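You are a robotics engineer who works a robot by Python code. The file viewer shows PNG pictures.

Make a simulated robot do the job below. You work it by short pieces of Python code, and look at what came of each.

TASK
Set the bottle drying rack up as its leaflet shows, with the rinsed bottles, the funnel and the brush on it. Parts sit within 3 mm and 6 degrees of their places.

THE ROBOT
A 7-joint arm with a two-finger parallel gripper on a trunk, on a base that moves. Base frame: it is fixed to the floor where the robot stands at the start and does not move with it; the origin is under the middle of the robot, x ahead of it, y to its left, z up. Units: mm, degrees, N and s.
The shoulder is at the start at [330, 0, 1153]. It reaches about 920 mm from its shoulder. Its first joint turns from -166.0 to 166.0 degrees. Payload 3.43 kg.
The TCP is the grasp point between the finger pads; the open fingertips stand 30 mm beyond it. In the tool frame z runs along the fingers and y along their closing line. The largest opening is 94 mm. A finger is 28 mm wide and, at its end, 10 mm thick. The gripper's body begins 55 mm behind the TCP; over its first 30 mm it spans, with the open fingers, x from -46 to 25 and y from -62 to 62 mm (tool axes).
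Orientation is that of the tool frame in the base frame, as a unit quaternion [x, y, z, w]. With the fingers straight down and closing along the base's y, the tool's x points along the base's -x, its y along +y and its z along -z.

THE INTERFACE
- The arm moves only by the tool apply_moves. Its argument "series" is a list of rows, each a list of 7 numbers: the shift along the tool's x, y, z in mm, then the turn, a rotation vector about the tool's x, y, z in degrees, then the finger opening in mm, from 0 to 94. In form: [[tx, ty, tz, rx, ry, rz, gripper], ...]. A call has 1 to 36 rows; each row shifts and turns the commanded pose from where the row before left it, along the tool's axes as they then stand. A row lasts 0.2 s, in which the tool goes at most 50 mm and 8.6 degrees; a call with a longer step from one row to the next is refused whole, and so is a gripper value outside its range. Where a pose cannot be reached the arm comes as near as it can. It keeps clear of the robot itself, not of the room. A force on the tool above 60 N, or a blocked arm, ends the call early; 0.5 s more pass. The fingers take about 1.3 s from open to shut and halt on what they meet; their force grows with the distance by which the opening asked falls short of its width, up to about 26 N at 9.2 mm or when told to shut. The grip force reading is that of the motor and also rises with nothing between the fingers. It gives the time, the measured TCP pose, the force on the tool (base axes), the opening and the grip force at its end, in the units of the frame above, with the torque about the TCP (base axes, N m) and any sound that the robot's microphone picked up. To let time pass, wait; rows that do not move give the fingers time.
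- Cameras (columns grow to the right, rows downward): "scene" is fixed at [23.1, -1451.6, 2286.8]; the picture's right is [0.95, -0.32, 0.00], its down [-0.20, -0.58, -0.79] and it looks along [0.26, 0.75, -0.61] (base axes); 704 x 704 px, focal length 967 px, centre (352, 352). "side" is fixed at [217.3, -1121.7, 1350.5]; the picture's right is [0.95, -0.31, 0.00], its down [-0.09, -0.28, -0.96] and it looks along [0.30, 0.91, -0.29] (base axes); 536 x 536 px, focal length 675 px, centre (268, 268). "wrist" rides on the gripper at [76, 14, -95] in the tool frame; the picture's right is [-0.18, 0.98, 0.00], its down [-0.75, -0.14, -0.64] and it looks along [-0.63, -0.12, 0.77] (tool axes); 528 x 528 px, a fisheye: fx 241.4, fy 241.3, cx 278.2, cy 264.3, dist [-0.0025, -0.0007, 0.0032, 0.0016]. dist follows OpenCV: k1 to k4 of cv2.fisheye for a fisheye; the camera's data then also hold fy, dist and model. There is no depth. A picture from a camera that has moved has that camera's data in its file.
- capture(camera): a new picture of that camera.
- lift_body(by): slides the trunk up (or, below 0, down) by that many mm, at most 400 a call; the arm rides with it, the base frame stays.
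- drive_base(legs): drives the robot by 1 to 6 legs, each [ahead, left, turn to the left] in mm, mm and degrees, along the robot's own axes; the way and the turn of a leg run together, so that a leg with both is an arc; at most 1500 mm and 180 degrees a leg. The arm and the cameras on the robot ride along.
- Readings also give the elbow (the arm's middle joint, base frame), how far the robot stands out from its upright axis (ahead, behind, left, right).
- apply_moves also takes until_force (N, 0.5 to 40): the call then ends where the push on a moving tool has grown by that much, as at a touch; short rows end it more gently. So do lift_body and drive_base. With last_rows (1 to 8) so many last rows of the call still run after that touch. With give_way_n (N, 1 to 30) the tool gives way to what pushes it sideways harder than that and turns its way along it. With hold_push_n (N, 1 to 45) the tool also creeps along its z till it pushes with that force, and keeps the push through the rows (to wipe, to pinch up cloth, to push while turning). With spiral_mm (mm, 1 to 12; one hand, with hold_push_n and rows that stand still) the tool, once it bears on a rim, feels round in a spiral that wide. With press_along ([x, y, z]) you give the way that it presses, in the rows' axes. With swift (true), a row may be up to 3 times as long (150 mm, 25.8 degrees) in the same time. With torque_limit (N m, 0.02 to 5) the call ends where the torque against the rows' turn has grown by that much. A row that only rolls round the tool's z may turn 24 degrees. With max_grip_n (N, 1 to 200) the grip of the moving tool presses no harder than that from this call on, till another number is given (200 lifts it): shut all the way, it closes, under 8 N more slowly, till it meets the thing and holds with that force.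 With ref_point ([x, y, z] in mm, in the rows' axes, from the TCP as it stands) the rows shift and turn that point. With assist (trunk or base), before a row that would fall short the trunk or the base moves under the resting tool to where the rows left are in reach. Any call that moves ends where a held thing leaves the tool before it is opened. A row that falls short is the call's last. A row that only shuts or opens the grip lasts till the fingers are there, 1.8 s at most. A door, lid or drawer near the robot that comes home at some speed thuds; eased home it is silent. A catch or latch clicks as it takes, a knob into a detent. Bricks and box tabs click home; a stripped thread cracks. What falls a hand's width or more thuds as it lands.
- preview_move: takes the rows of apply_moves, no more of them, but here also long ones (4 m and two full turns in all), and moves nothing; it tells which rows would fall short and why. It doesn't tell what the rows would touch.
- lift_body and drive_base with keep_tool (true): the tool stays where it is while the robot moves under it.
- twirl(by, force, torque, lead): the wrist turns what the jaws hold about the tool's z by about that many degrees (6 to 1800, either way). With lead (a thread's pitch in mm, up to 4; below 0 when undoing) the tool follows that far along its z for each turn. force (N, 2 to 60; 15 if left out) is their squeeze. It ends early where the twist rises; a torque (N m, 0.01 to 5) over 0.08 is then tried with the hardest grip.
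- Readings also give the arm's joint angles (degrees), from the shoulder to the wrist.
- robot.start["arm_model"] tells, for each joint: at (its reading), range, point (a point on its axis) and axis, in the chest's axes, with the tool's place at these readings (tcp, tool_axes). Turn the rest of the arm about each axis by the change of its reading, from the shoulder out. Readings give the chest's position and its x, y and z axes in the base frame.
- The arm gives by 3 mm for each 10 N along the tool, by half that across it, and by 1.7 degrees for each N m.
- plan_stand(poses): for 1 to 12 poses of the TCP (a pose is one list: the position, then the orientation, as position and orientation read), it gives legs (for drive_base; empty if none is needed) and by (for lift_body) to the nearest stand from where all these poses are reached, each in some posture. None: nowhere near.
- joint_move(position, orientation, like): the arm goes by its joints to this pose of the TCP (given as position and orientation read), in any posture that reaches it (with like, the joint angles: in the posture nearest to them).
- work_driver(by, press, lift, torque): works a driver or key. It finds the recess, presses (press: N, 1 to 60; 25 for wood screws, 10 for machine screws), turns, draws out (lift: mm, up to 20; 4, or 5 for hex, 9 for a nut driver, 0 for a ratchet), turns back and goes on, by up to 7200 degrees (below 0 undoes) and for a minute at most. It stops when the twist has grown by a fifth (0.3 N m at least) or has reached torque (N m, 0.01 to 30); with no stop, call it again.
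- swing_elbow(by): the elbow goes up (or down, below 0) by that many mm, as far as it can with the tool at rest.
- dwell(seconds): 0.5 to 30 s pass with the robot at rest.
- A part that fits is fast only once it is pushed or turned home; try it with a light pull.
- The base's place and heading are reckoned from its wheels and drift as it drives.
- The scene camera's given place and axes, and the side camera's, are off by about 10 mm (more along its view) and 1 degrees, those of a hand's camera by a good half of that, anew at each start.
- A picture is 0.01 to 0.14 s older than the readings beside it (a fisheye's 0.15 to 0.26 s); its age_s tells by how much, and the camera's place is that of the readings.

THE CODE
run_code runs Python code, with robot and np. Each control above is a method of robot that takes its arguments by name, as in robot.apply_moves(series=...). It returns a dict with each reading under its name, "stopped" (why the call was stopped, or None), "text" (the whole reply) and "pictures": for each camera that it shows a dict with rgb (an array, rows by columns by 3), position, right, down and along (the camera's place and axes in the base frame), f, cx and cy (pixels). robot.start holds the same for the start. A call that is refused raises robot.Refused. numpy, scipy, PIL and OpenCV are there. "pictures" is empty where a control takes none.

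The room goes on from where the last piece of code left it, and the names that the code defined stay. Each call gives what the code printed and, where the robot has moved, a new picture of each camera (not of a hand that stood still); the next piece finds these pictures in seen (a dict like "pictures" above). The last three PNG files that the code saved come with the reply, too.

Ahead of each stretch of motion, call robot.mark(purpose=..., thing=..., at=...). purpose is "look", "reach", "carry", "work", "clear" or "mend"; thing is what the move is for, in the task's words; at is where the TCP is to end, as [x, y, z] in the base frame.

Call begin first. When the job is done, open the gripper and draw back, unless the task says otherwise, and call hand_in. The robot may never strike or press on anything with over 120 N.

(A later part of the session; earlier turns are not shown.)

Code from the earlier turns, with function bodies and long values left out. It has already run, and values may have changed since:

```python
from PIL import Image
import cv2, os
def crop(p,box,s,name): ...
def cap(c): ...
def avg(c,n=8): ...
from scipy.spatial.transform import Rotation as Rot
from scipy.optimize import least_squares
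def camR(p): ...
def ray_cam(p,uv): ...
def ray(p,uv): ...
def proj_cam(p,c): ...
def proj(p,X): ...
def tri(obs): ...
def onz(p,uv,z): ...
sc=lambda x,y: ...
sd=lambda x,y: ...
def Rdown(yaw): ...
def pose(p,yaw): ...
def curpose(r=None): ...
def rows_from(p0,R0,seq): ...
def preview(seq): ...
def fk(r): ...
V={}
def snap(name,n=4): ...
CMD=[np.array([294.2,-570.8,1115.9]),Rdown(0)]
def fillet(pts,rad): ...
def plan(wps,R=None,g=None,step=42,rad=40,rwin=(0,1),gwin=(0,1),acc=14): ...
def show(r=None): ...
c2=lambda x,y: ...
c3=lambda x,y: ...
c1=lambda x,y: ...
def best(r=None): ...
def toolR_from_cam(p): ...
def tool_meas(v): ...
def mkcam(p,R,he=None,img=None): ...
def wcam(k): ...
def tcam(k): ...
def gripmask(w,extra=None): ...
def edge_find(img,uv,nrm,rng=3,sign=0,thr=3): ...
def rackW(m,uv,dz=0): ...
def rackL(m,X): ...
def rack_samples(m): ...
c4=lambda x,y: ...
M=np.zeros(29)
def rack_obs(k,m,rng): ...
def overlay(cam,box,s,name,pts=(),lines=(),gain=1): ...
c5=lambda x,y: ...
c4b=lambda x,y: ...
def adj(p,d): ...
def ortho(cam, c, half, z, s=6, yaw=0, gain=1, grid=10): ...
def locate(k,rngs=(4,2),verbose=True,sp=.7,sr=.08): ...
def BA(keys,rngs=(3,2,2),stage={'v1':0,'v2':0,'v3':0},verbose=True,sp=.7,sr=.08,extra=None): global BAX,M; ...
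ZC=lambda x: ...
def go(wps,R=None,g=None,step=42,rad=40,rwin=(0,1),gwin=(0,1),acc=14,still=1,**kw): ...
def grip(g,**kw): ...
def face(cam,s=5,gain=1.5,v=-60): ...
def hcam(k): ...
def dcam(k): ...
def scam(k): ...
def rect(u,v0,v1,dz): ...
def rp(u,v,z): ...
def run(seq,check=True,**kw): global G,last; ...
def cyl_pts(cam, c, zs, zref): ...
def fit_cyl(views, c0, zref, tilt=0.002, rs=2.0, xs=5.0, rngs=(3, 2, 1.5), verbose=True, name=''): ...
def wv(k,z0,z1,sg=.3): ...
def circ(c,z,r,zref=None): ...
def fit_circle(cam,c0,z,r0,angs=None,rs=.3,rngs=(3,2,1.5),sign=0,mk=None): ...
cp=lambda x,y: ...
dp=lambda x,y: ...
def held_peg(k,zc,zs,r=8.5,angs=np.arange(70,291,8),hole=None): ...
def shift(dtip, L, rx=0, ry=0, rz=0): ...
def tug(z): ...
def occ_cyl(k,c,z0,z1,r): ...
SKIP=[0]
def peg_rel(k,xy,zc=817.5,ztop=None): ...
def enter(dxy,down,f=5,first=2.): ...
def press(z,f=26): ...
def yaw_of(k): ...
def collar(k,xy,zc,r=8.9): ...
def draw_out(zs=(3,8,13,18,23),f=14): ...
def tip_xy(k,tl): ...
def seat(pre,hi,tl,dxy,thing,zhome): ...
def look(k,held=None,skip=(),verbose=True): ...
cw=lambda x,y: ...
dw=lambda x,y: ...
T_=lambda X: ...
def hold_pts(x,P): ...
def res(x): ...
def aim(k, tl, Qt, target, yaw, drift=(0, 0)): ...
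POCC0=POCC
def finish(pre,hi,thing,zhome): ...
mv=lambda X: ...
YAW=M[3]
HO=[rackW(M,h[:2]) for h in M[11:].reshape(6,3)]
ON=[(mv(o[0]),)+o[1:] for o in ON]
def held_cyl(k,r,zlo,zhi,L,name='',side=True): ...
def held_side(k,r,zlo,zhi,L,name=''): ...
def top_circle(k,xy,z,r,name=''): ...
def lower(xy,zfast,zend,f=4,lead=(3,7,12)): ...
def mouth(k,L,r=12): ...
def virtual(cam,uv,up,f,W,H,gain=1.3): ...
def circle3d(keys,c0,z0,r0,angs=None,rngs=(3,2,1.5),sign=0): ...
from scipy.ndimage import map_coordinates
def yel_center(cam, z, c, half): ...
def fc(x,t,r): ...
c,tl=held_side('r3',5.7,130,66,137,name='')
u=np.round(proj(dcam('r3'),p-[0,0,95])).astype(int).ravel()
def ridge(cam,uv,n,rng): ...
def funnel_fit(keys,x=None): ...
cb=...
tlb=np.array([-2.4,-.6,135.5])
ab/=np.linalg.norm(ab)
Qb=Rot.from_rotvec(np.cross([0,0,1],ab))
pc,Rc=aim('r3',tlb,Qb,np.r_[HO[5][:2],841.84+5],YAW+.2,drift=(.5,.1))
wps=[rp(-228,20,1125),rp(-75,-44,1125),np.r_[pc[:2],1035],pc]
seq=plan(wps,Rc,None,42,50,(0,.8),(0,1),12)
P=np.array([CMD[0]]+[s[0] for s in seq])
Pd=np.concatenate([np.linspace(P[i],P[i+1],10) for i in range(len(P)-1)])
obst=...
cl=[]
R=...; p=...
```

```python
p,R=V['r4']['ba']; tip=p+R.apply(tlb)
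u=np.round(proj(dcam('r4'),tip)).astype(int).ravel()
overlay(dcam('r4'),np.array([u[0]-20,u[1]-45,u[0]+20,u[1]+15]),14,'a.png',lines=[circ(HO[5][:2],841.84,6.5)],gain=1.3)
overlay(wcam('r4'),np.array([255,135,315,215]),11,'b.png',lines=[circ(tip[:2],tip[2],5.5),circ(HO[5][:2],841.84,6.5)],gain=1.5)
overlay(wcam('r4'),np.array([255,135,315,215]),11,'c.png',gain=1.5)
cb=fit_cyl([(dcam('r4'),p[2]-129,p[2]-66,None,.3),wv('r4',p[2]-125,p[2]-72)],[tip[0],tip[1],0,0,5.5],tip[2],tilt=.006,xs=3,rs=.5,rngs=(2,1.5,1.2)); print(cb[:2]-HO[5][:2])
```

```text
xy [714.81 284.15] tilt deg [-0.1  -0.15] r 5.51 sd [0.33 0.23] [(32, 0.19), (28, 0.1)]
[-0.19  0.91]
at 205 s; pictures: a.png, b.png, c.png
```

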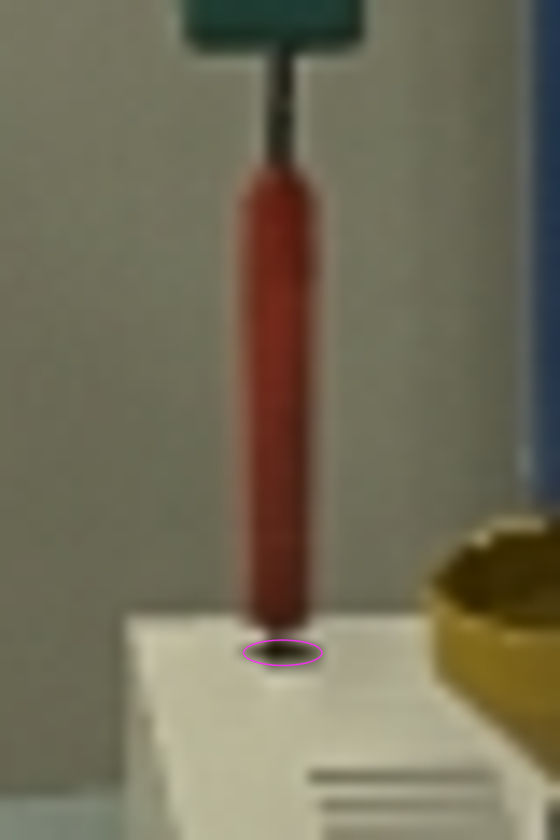

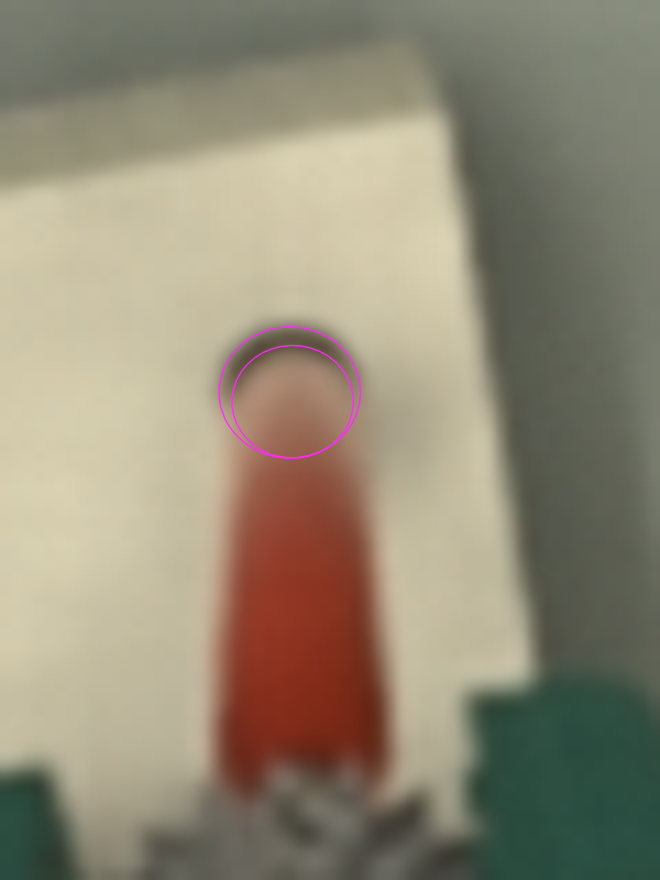

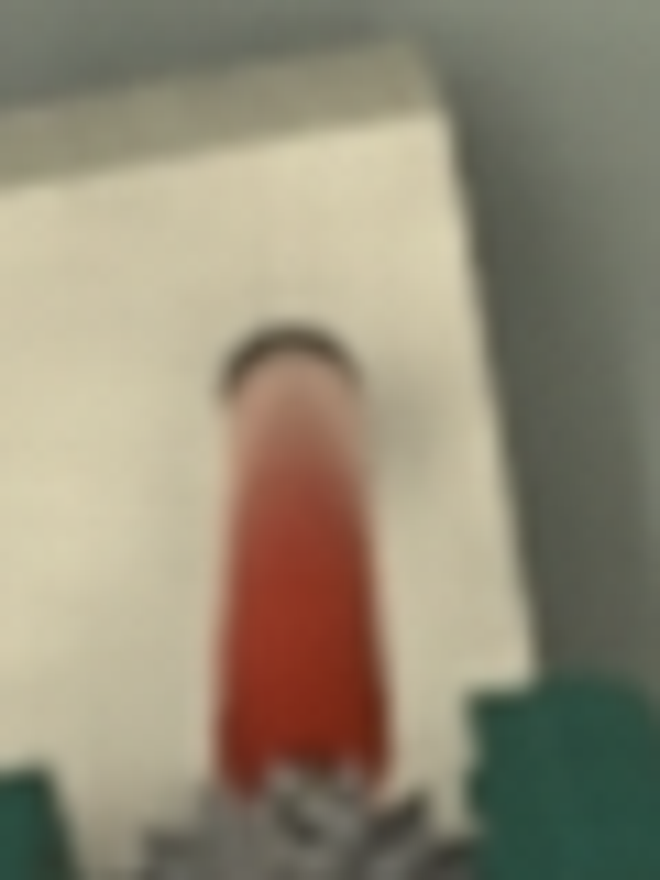

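```python
r=enter((0.0,-.55),43,f=4,first=1.5)
p,R=look('r5',held=POCC0 if isinstance(POCC0,list) else [POCC0],skip=[5]); tip=p+R.apply(tlb); print('tip-hole',tip-HO[5])
u=np.round(proj(dcam('r5'),np.array(HO[5]))).astype(int).ravel()
overlay(dcam('r5'),np.array([u[0]-20,u[1]-48,u[0]+20,u[1]+12]),14,'a.png',gain=1.3)
overlay(wcam('r5'),np.array([255,135,315,215]),11,'b.png',gain=1.5)
```

```text
t 207.9 pos [711.2, 283.0, 959.1] cmd [713.05 282.38 957.79] eul [  0.21   0.14 -14.25] F [-0.2, -0.4, 2.6] T [-0.03, -0.03, 0.01] w 20.5 ff 26.2 stop stopped in row 11: the force on the tool changed by as much as was asked; the commanded pose now lies on the row's line, as far along as the tool got
    ["joints allow a turn about the tool's z of: [60.0, -280.0]", "stopped in row 11: the force on the tool changed by as much as was asked; the commanded pose now lies on the row's line, as far along as the tool got"]
r5 n 114 vis [713.07 284.   957.33] vis-cmd [ 0.03  1.62 -0.46] d [ 0.98  0.5  -0.66 -0.06  0.03 -0.02] eul [  0.09   0.18 -14.26]
tip-hole [ -0.11  -0.11 -20.02]
at 208 s; pictures: scene, wrist, side, a.png, b.png
```

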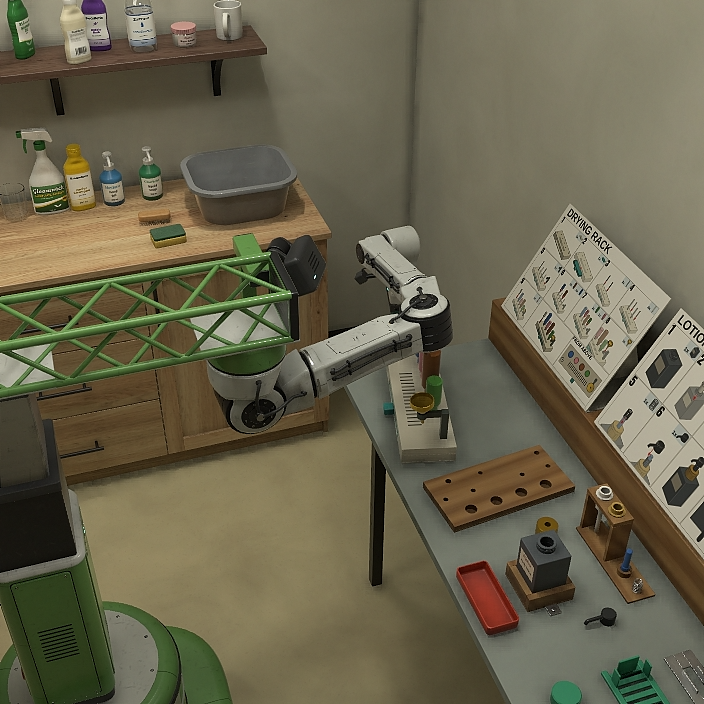

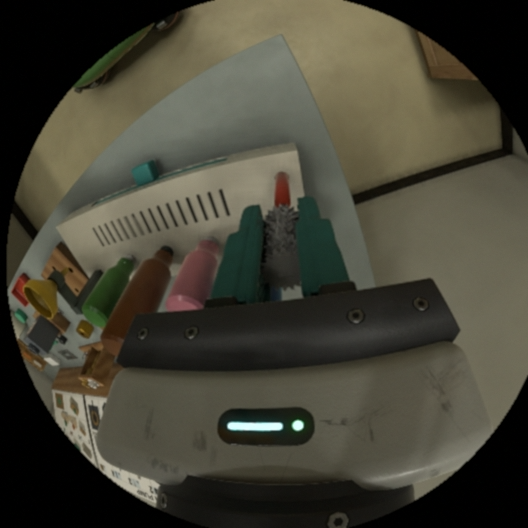

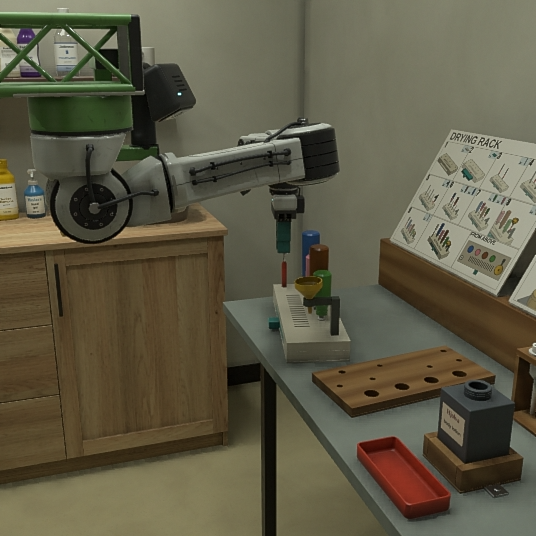

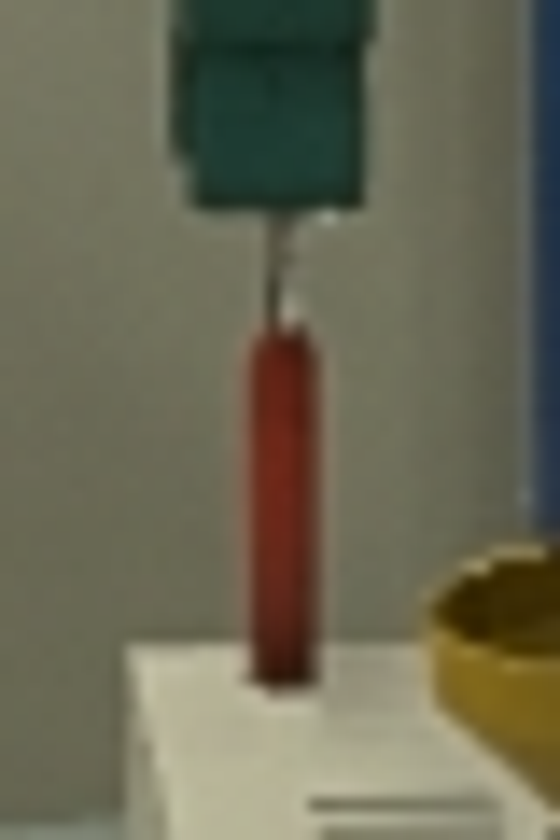

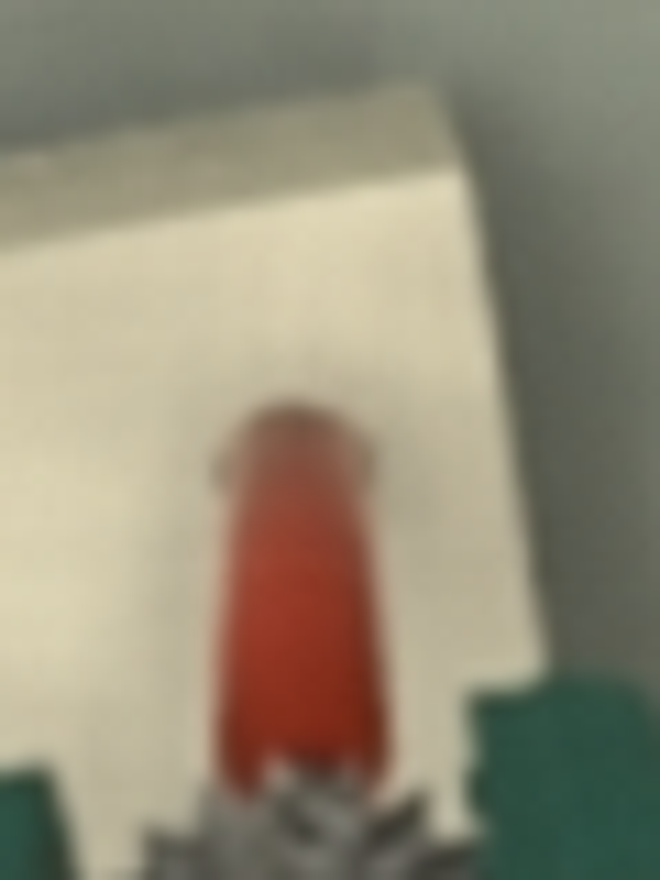

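```python
import os
print(os.getcwd(),[f for f in os.listdir('.') if f.endswith('.png')])
print(list(V.keys()))
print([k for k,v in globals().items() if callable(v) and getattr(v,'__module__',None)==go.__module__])
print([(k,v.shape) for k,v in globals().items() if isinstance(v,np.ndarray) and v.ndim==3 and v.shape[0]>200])
```

```text
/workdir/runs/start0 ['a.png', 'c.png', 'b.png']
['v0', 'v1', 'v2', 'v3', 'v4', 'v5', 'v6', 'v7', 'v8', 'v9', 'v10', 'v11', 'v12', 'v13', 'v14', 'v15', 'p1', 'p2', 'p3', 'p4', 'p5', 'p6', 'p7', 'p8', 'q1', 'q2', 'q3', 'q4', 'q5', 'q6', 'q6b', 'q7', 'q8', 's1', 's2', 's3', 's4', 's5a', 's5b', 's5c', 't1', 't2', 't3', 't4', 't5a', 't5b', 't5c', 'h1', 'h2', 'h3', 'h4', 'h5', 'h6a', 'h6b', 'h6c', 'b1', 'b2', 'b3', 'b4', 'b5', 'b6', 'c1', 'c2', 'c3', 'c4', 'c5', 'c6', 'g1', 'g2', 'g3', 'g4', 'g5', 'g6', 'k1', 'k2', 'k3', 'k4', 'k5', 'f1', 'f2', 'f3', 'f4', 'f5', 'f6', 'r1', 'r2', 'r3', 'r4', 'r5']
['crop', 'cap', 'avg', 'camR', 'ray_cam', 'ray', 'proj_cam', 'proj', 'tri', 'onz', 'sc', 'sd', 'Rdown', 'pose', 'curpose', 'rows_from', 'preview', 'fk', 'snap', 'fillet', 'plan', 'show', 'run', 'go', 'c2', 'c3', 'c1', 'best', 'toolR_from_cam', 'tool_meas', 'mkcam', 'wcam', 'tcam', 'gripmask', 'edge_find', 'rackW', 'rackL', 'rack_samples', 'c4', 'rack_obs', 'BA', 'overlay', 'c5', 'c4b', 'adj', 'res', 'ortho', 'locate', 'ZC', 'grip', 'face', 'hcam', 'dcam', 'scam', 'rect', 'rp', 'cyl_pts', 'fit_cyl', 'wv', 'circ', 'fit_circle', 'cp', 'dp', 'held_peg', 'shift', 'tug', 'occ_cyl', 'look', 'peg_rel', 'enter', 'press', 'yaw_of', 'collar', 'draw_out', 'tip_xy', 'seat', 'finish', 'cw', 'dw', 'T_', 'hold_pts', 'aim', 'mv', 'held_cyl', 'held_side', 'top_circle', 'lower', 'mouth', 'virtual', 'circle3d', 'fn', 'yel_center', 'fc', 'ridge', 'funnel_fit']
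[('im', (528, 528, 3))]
at 208 s; pictures: none, as the robot has not moved
```

```python
A=np.mean([scam(k)['f32'] for k in ('r1','r2','r3','r4','r5')],0); B=np.mean([dcam(k)['f32'] for k in ('r1','r2','r3','r4','r5')],0)
W,H=1200,900
for img,q,name in ((A,[(570,204),(671,298),(587,409),(500,304)],'a.png'),(B,[(452,129),(545,139),(506,294),(390,240)],'b.png')):
    Hm=cv2.getPerspectiveTransform(np.float32(q),np.float32([(0,0),(W,0),(W,H),(0,H)]))
    Image.fromarray(np.clip(cv2.warpPerspective(img.astype(np.float32),Hm,(W,H),flags=cv2.INTER_CUBIC)*1.35,0,255).astype(np.uint8)).save(name)
th=[np.array(Image.fromarray(np.clip(wcam(k)['f32'],0,255).astype(np.uint8)).resize((352,352))) for k in ('v0','v1','v2','v3','v4','v5')]
Image.fromarray(np.vstack([np.hstack(th[:3]),np.hstack(th[3:])])).save('c.png')
```

```text
at 208 s; pictures: a.png, b.png, c.png
```

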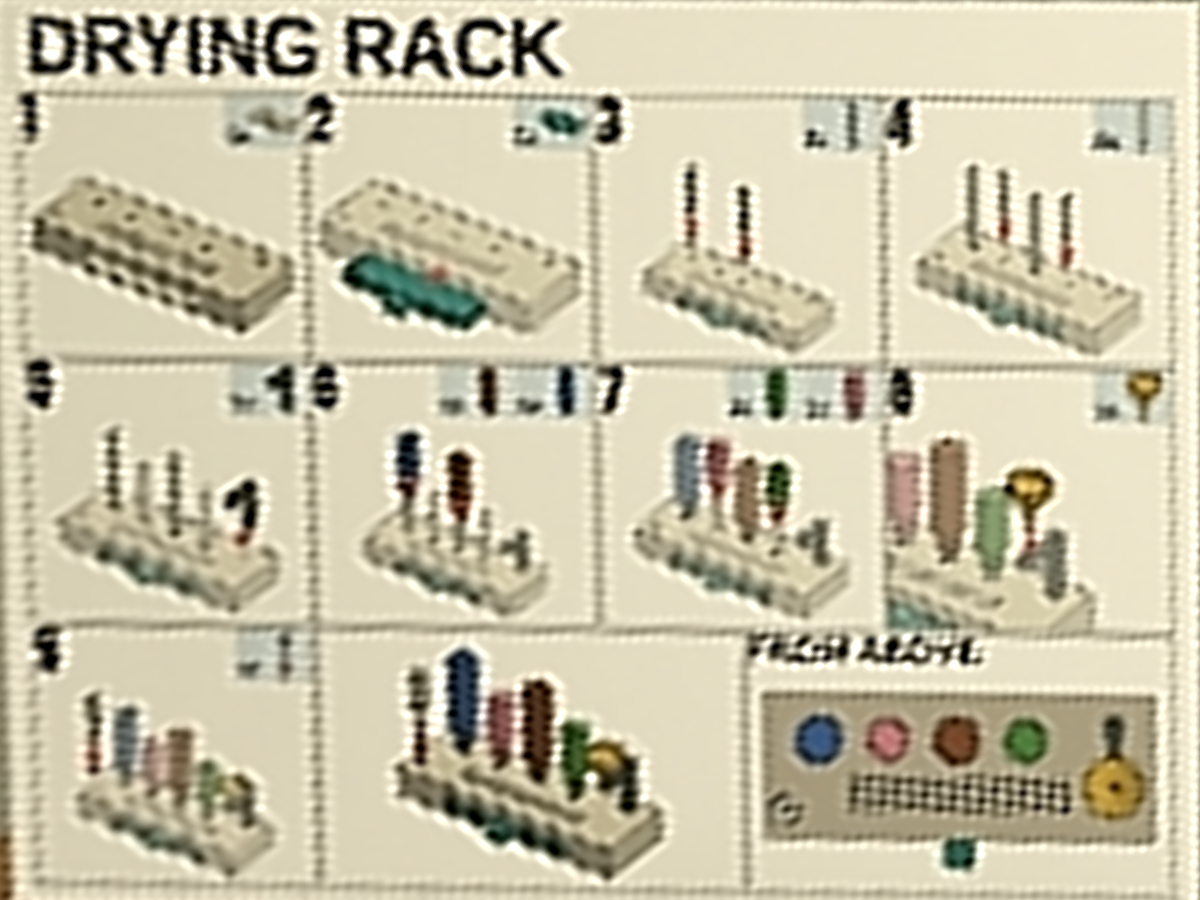

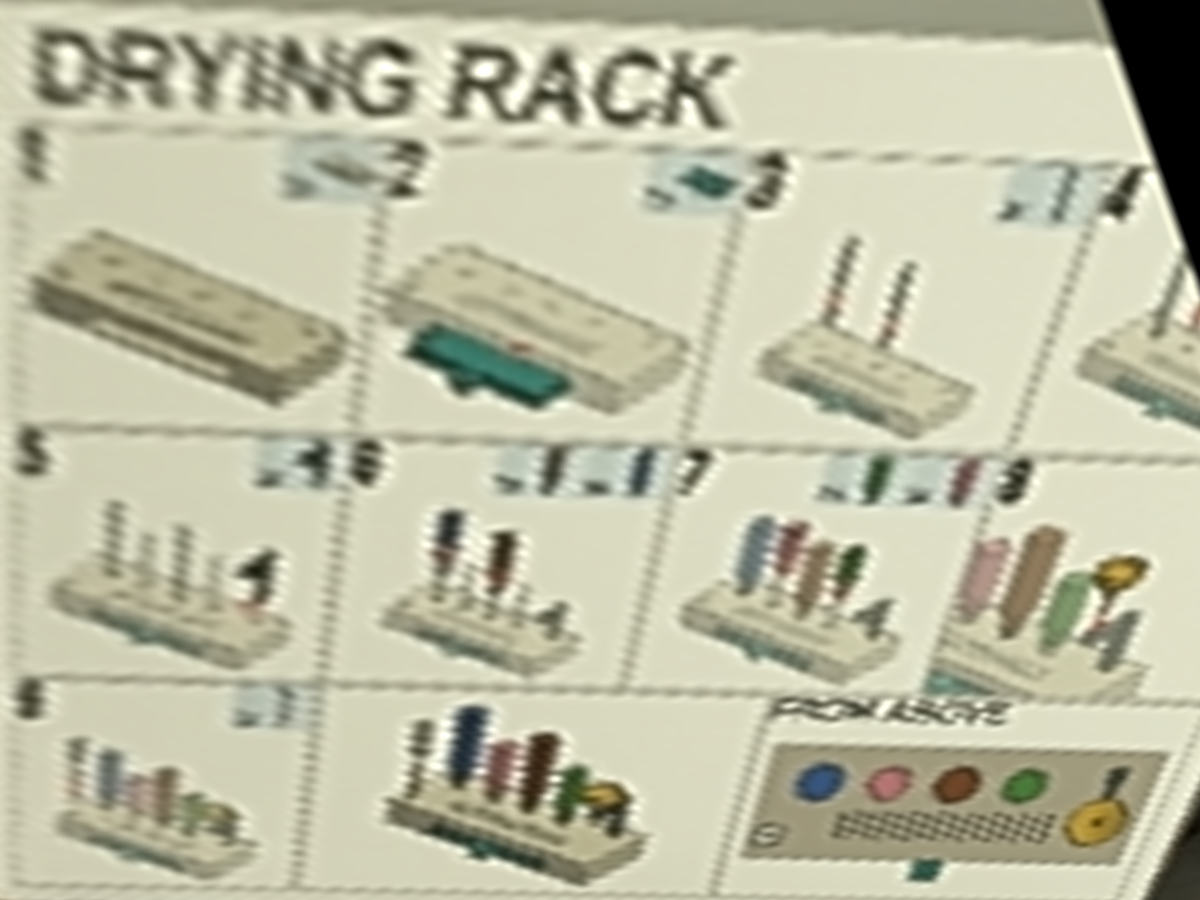

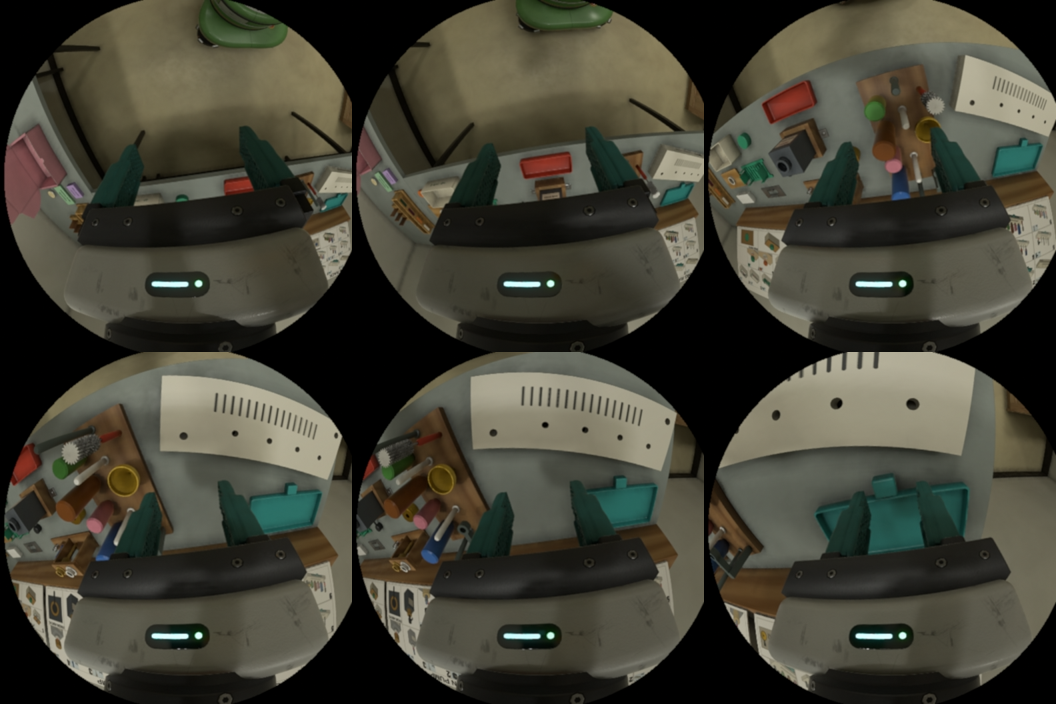

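```python
robot.mark(purpose='clear',thing='brush',at=[735,170,1115])
grip(46)
p0=CMD[0].copy()
go([[p0[0],p0[1],1060],[735,170,1115]],R=YAW,rad=35,acc=10)
ON.append((np.array(HO[5]),842,975,14)); SKIP.append(5)
p,R=look('z1')
xf=funnel_fit(['r4','r5','z1'],np.array([661.8,.1,951,24.8,-.08,0]))
overlay(wcam('z1'),np.array([90,60,450,320]),3.2,'a.png',gain=1.4)
overlay(dcam('z1'),np.array([255,205,365,370]),6.5,'b.png',gain=1.3)
```

```text
t 208.6 pos [711.8, 283.6, 958.0] cmd [713.05 282.38 957.79] eul [  0.11   0.01 -14.14] F [0.2, -1.9, 0.0] T [-0.02, 0.0, -0.01] w 45.6 ff 0.0 stop None
    ['mean force: [0.2, -0.18, 0.84]', "joints allow a turn about the tool's z of: [60.0, -280.0]"]
t 211.1 pos [733.5, 169.6, 1117.6] cmd [ 735.  170. 1115.] eul [  0.11   0.01 -14.14] F [0.6, 0.9, -1.0] T [-0.02, -0.02, 0.02] w 45.6 ff 0.1 stop None
    ["joints allow a turn about the tool's z of: [70.0, -270.0]"]
z1 n 107 vis [ 734.44  171.67 1115.33] vis-cmd [-0.56  1.67  0.33] d [ 0.13  1.98 -0.54  0.01 -0.    0.03] eul [  0.13   0.1  -14.19]
['r4', 'r5', 'z1'] [661.35  -0.6  949.    24.08] lean [-3.44  5.46] med 0.29197203164798213 [41, 48, 60]
at 211 s; pictures: scene, wrist, side, a.png, b.png
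```

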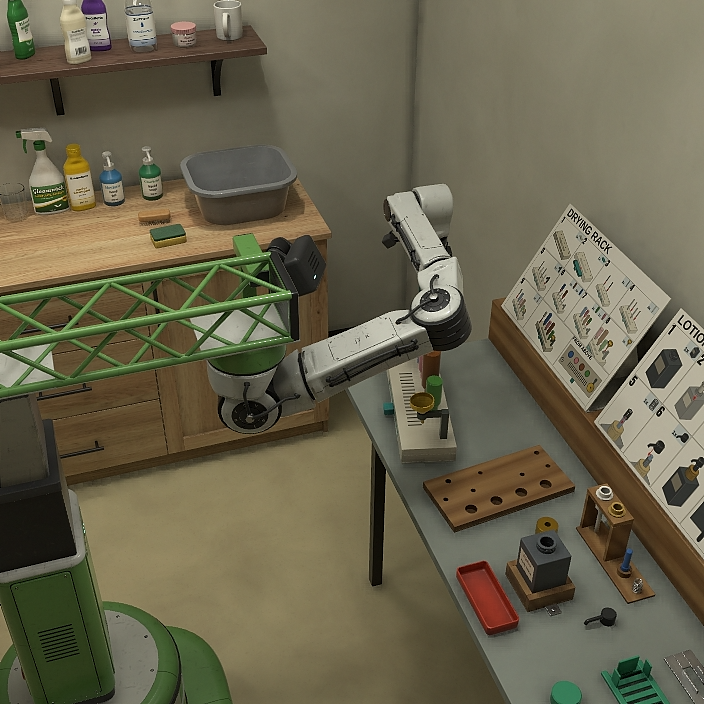

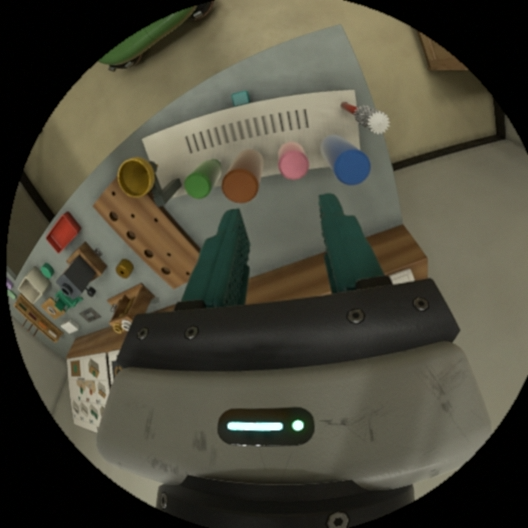

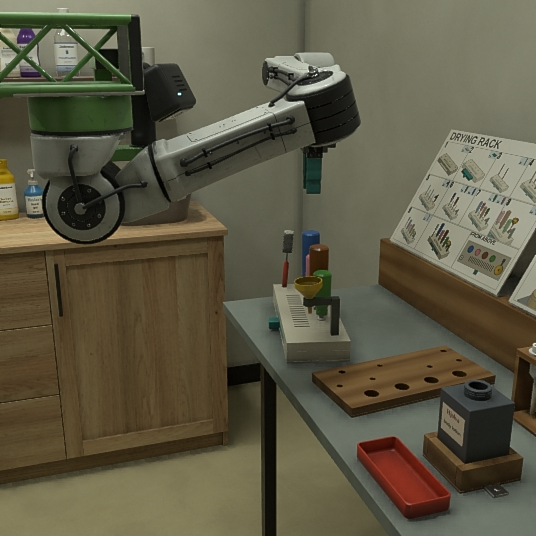

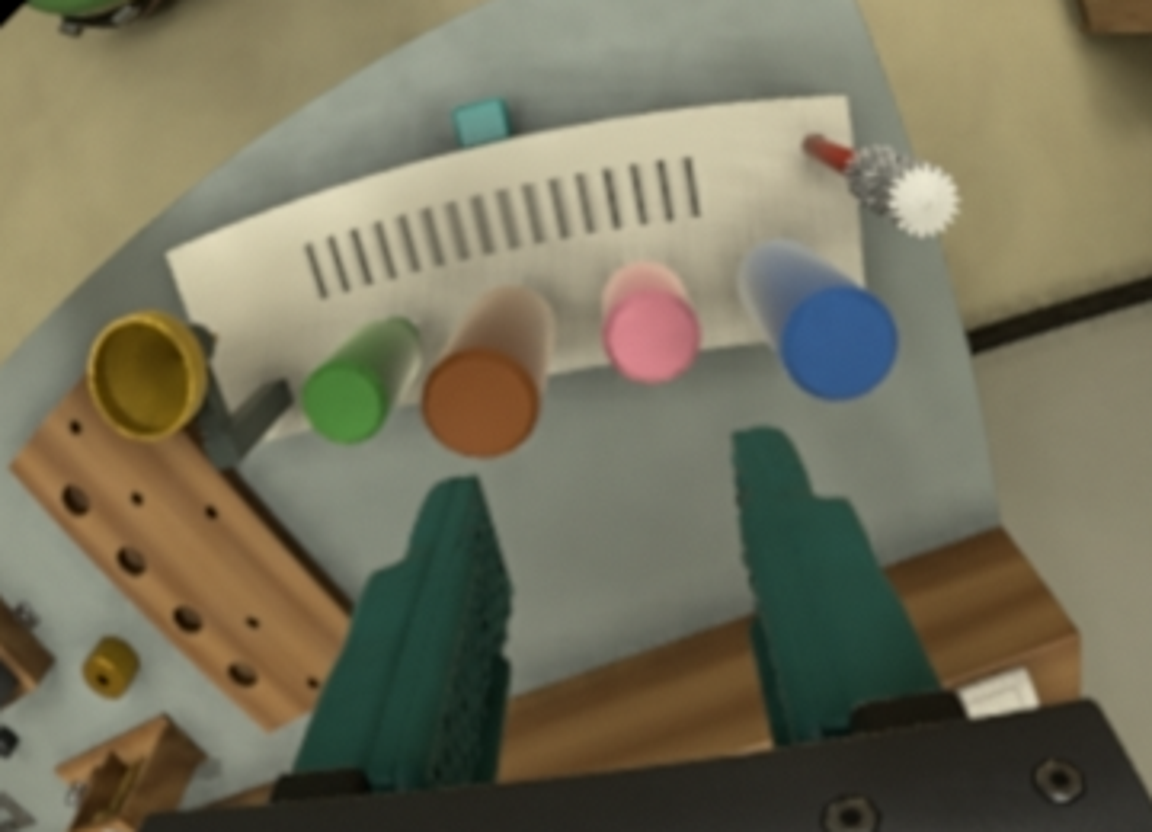

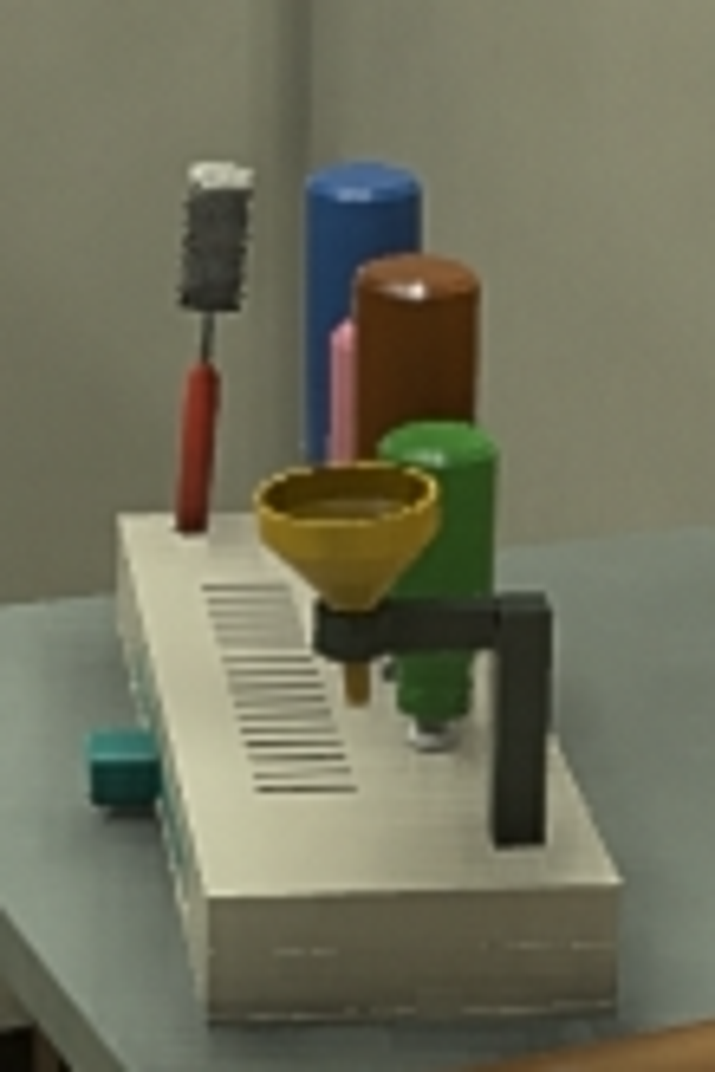

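```python
cb=fit_cyl([(dcam('z1'),846,896,None,.3),wv('z1',850,885)],[715.6,283.2,.075,-.01,5.5],841.84,tilt=.05,xs=1,rs=.3,rngs=(2,1.5,1.2),name='brush')
cam=wcam('z1'); im=cam['f32']; sub=im[105:140,362:396]; m=(sub.min(2)>0.5*(sub.min(2).max()+110)); m=cv2.morphologyEx(m.astype(np.uint8),cv2.MORPH_OPEN,np.ones((5,5),np.uint8))>0
yy,xx=np.nonzero(m); uvt=np.array([xx.mean()+362,yy.mean()+105]); print(uvt,m.sum())
s=least_squares(lambda x:(proj(cam,np.r_[x,971.5])-uvt).ravel(),[720,283]); top=s.x; d=top-HO[5][:2]; print('brush top',top,d,'lean',np.degrees(np.arctan(d/140)),np.degrees(np.arctan(np.linalg.norm(d)/140)))
overlay(cam,np.array([330,85,410,145]),12,'a.png',lines=[circ(top,971.5,12),circ(HO[5][:2],971.5,12),circ(HO[5][:2],841.84,6.5)],gain=1.2)
xf=funnel_fit(['r1','r2','r3','z1'],np.array([661.8,.1,951,24.8,-.08,0]))
t=np.radians(np.arange(0,361,6)); d_=np.c_[np.cos(t),np.sin(t)]; rim=xf[:3]+xf[3]*np.c_[d_,-(d_@xf[4:6])]
overlay(cam,np.array([105,135,385,215]),5,'b.png',lines=[rim]+[circ(HO[i][:2],z,r_) for i,z,r_ in ((0,975,20),(1,940,18),(2,975,20),(3,940,18))],gain=1.4)
a=dcam('r1')['f32'][270:320,285:335]; b=dcam('z1')['f32'][270:320,285:335]
Image.fromarray(np.clip(np.hstack([a*1.3,b*1.3,128+4*(b-a)]),0,255).astype(np.uint8)).resize((1200,400),Image.BICUBIC).save('c.png')
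```

```text
brush xy [715.81 284.07] tilt deg [ 5.06 -0.29] r 5.43 sd [0.47 0.68] [(32, 0.1), (32, 0.1)]
[378.25 120.34] 206
brush top [723.46 283.51] [8.46 0.26] lean [3.46 0.11] 3.4603930063599697
['r1', 'r2', 'r3', 'z1'] [661.84   0.22 950.82  24.86] lean [-4.91  0.21] med 0.14512454167083155 [60, 37, 53, 60]
at 211 s; pictures: a.png, b.png, c.png
```

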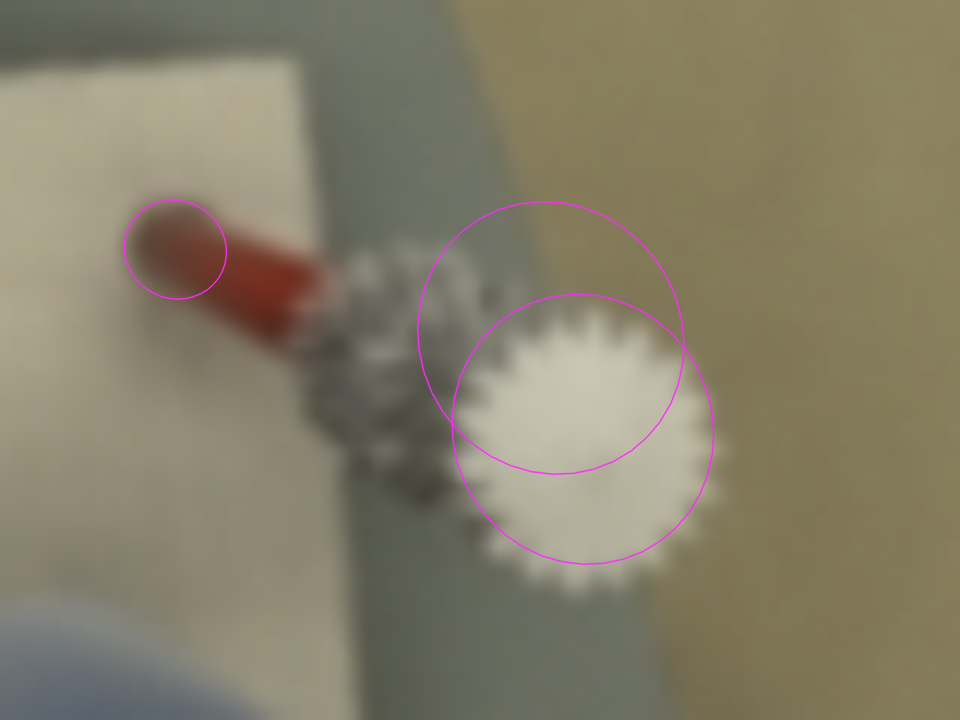

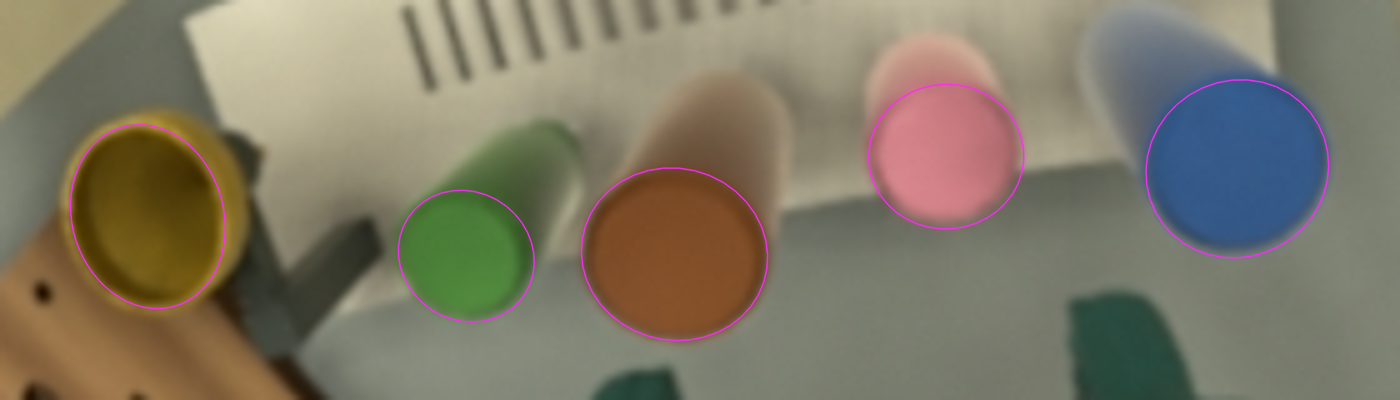

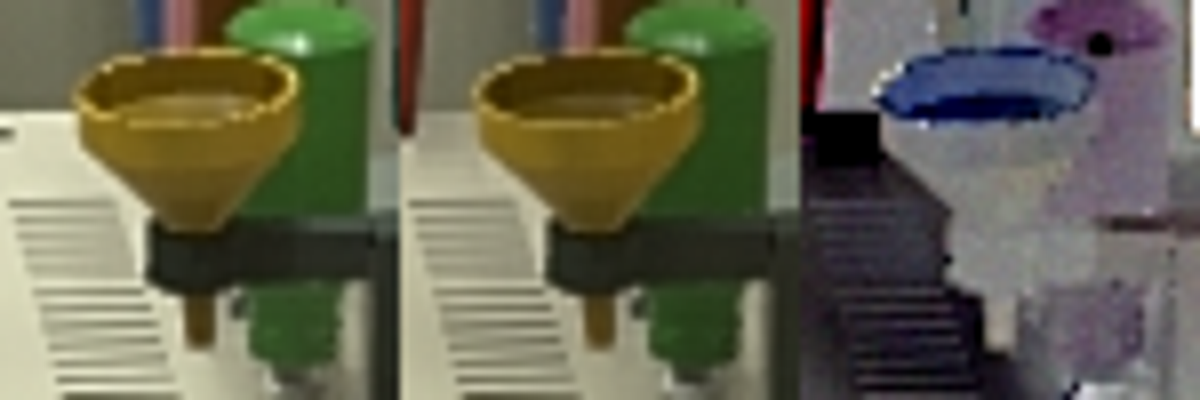

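```python
print([(k,V[k]['r']['width']) for k in ('p3','s3','h3','b3','c3','g3','k3','f3','r3')])
uvt=np.array([379.1,122.2]); us=np.array([255+220.5/6.5-.5,205+176/6.5-.5])
s=least_squares(lambda x:np.r_[(proj(wcam('z1'),x)-uvt).ravel(),(proj(dcam('z1'),x)-us).ravel()],[725,283,971]); top=s.x; print(top,top-HO[5],s.fun)
tgt=np.array([714.3-.2,283.3-1.3,986.])
for yw in (90,-72):
    seq=plan([[tgt[0],tgt[1],1050],tgt],yw,60,30,30,(0,.72),(0,.6),10)
    print(yw,len(seq),robot.preview_move(series=rows_from(CMD[0],CMD[1],seq))['text'][:500])
```

```text
[('p3', 10.6), ('s3', 10.8), ('h3', 15.3), ('b3', 39.1), ('c3', 39.1), ('g3', 34.7), ('k3', 34.6), ('f3', 50.2), ('r3', 20.5)]
[725.83 283.85 971.2 ] [ 10.83   0.6  129.36] [-0.01  0.15 -0.32  0.04]
90 20 every row is in reach
-72 13 every row is in reach
at 211 s; pictures: scene, wrist, side
```

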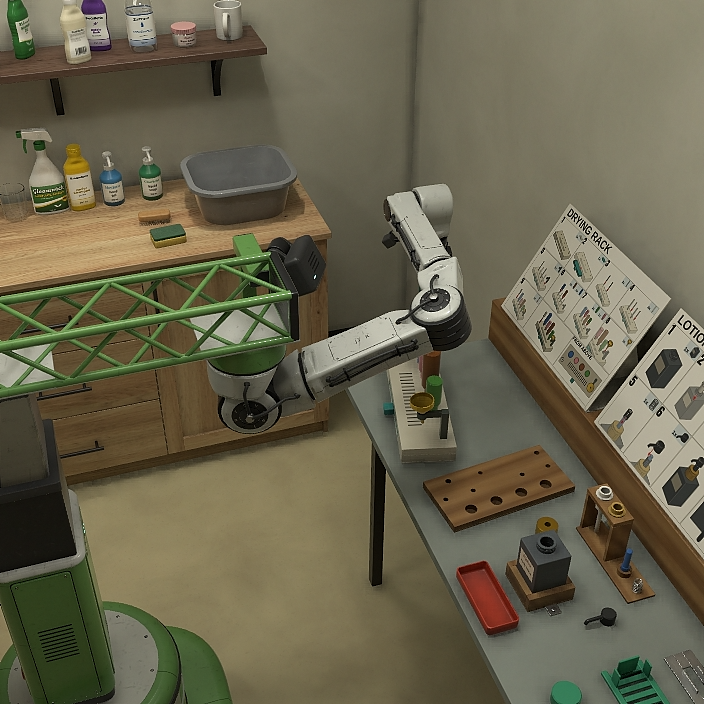

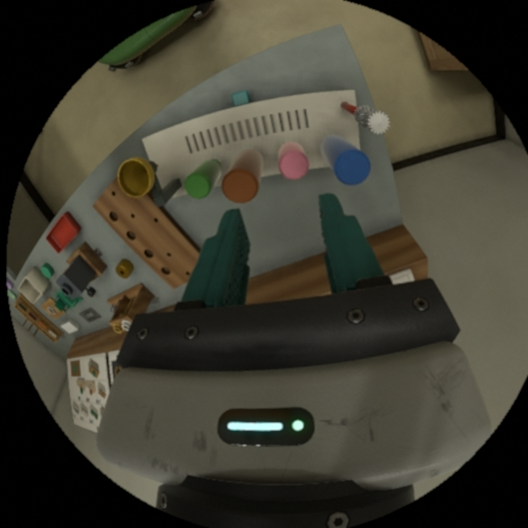

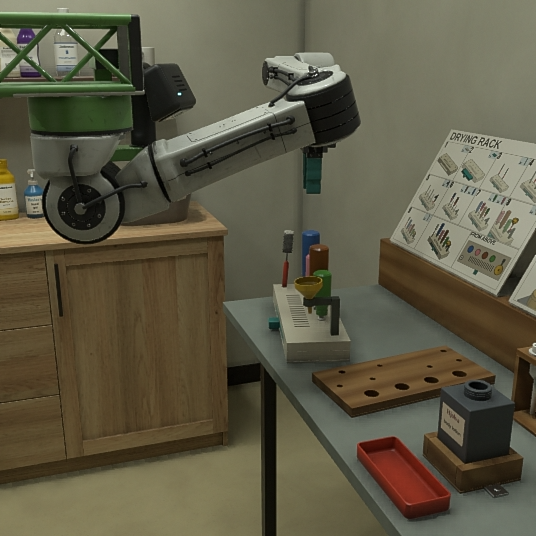

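```python
tgt=np.array([713.9,282.2,986.])
robot.mark(purpose='mend',thing='brush',at=tgt.tolist())
go([[tgt[0],tgt[1],1050],tgt],R=88,g=60,step=30,rad=30,rwin=(0,.85),gwin=(0,.5),acc=10)
p,R=look('z2')
print('pad middle - hole',p+R.apply([0,-.35,25])-HO[5])
overlay(dcam('z2'),np.array([255,200,330,300]),9,'a.png',gain=1.3,lines=[np.array([np.r_[HO[5][:2],842],np.r_[HO[5][:2],1020]])])
```

```text
t 214.8 pos [714.4, 282.1, 985.3] cmd [713.9 282.2 986. ] eul [ 0.24  0.08 88.22] F [0.4, -0.5, -0.5] T [0.01, 0.02, 0.01] w 59.5 ff 0.0 stop None
    ["joints allow a turn about the tool's z of: [170.0, -170.0]"]
z2 n 64 vis [714.26 282.97 988.04] vis-cmd [0.36 0.77 2.04] d [-0.17  0.09  3.37 -0.02  0.01  0.1 ] eul [ 0.2   0.1  88.38]
pad middle - hole [ -0.48  -0.33 121.2 ]
at 215 s; pictures: scene, wrist, side, a.png
```

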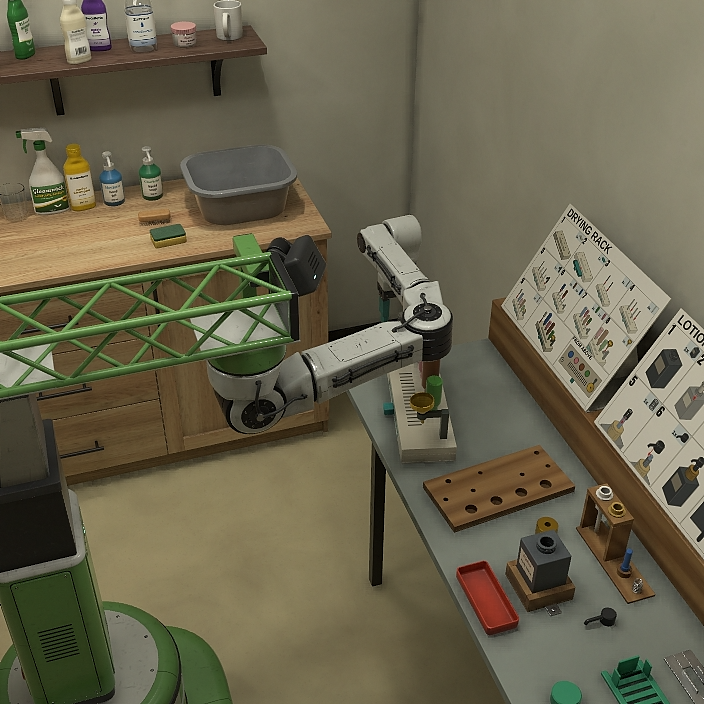

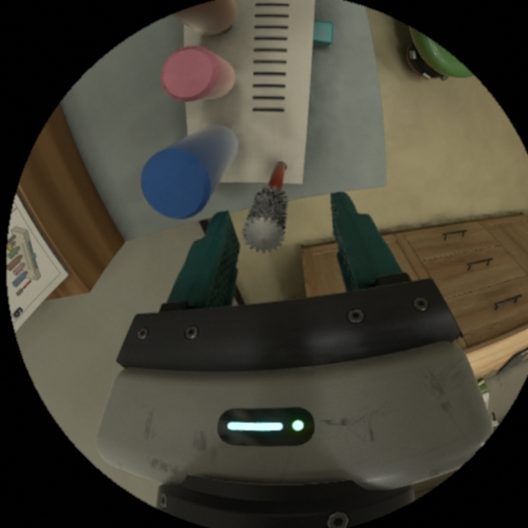

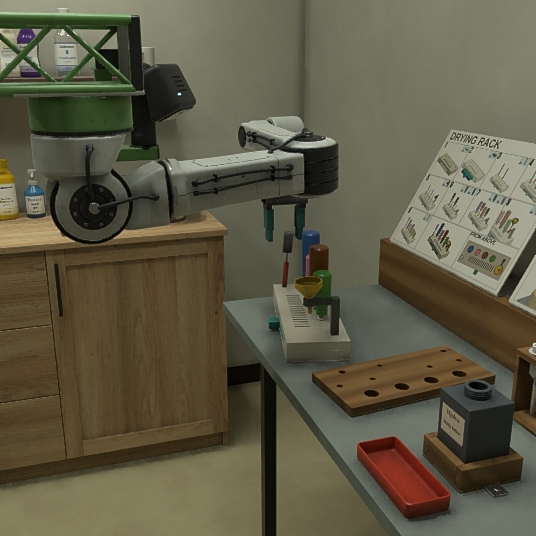

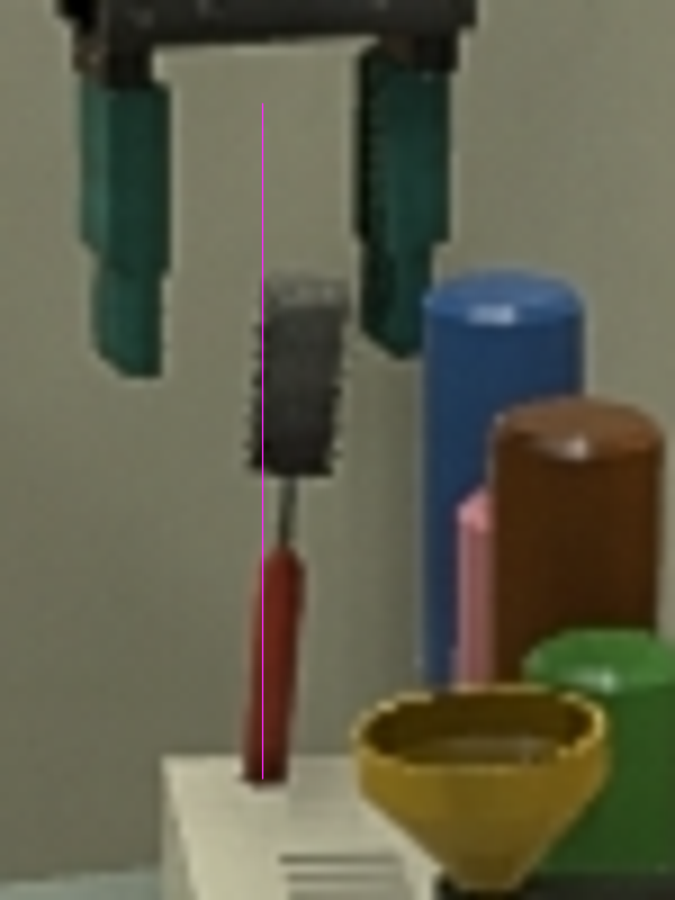

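```python
run([(CMD[0].copy(),CMD[1],g) for g in (44,39,34,29,24,24,24,24)],check=False)
p,R=look('z3')
def brush_fit(k,c0=(714.5,283.2,0,0,5.5)):
    return fit_cyl([(dcam(k),846,896,None,.3),wv(k,848,888)],list(c0),841.84,tilt=.05,xs=1,rs=.3,rngs=(2.5,1.5,1.2),name='brush')
cb=brush_fit('z3')
ax=np.array([np.r_[HO[5][:2],842],np.r_[HO[5][:2],1020]])
overlay(dcam('z3'),np.array([255,200,330,300]),8,'a.png',gain=1.3,lines=[ax])
overlay(wcam('z3'),np.array([230,145,340,275]),7,'b.png',gain=1.5,lines=[circ(HO[5][:2],971.3,12),circ(HO[5][:2],841.84,6.5)])
```

```text
t 218.2 pos [714.4, 282.1, 985.8] cmd [713.9 282.2 986. ] eul [ 0.24  0.08 88.22] F [0.0, 0.2, 0.0] T [-0.02, 0.02, -0.03] w 23.7 ff 0.1 stop None
    ['mean force: [-0.08, -0.16, 0.16]', "joints allow a turn about the tool's z of: [170.0, -170.0]"]
z3 n 64 vis [714.22 282.79 985.82] vis-cmd [ 0.32  0.59 -0.18] d [ 0.03  0.6   0.48 -0.01  0.01  0.04] eul [ 0.23  0.13 88.33]
brush xy [714.72 283.56] tilt deg [-0.95 -4.07] r 5.39 sd [0.23 0.94] [(32, 0.16), (32, 0.12)]
at 218 s; pictures: scene, wrist, side, a.png, b.png
```

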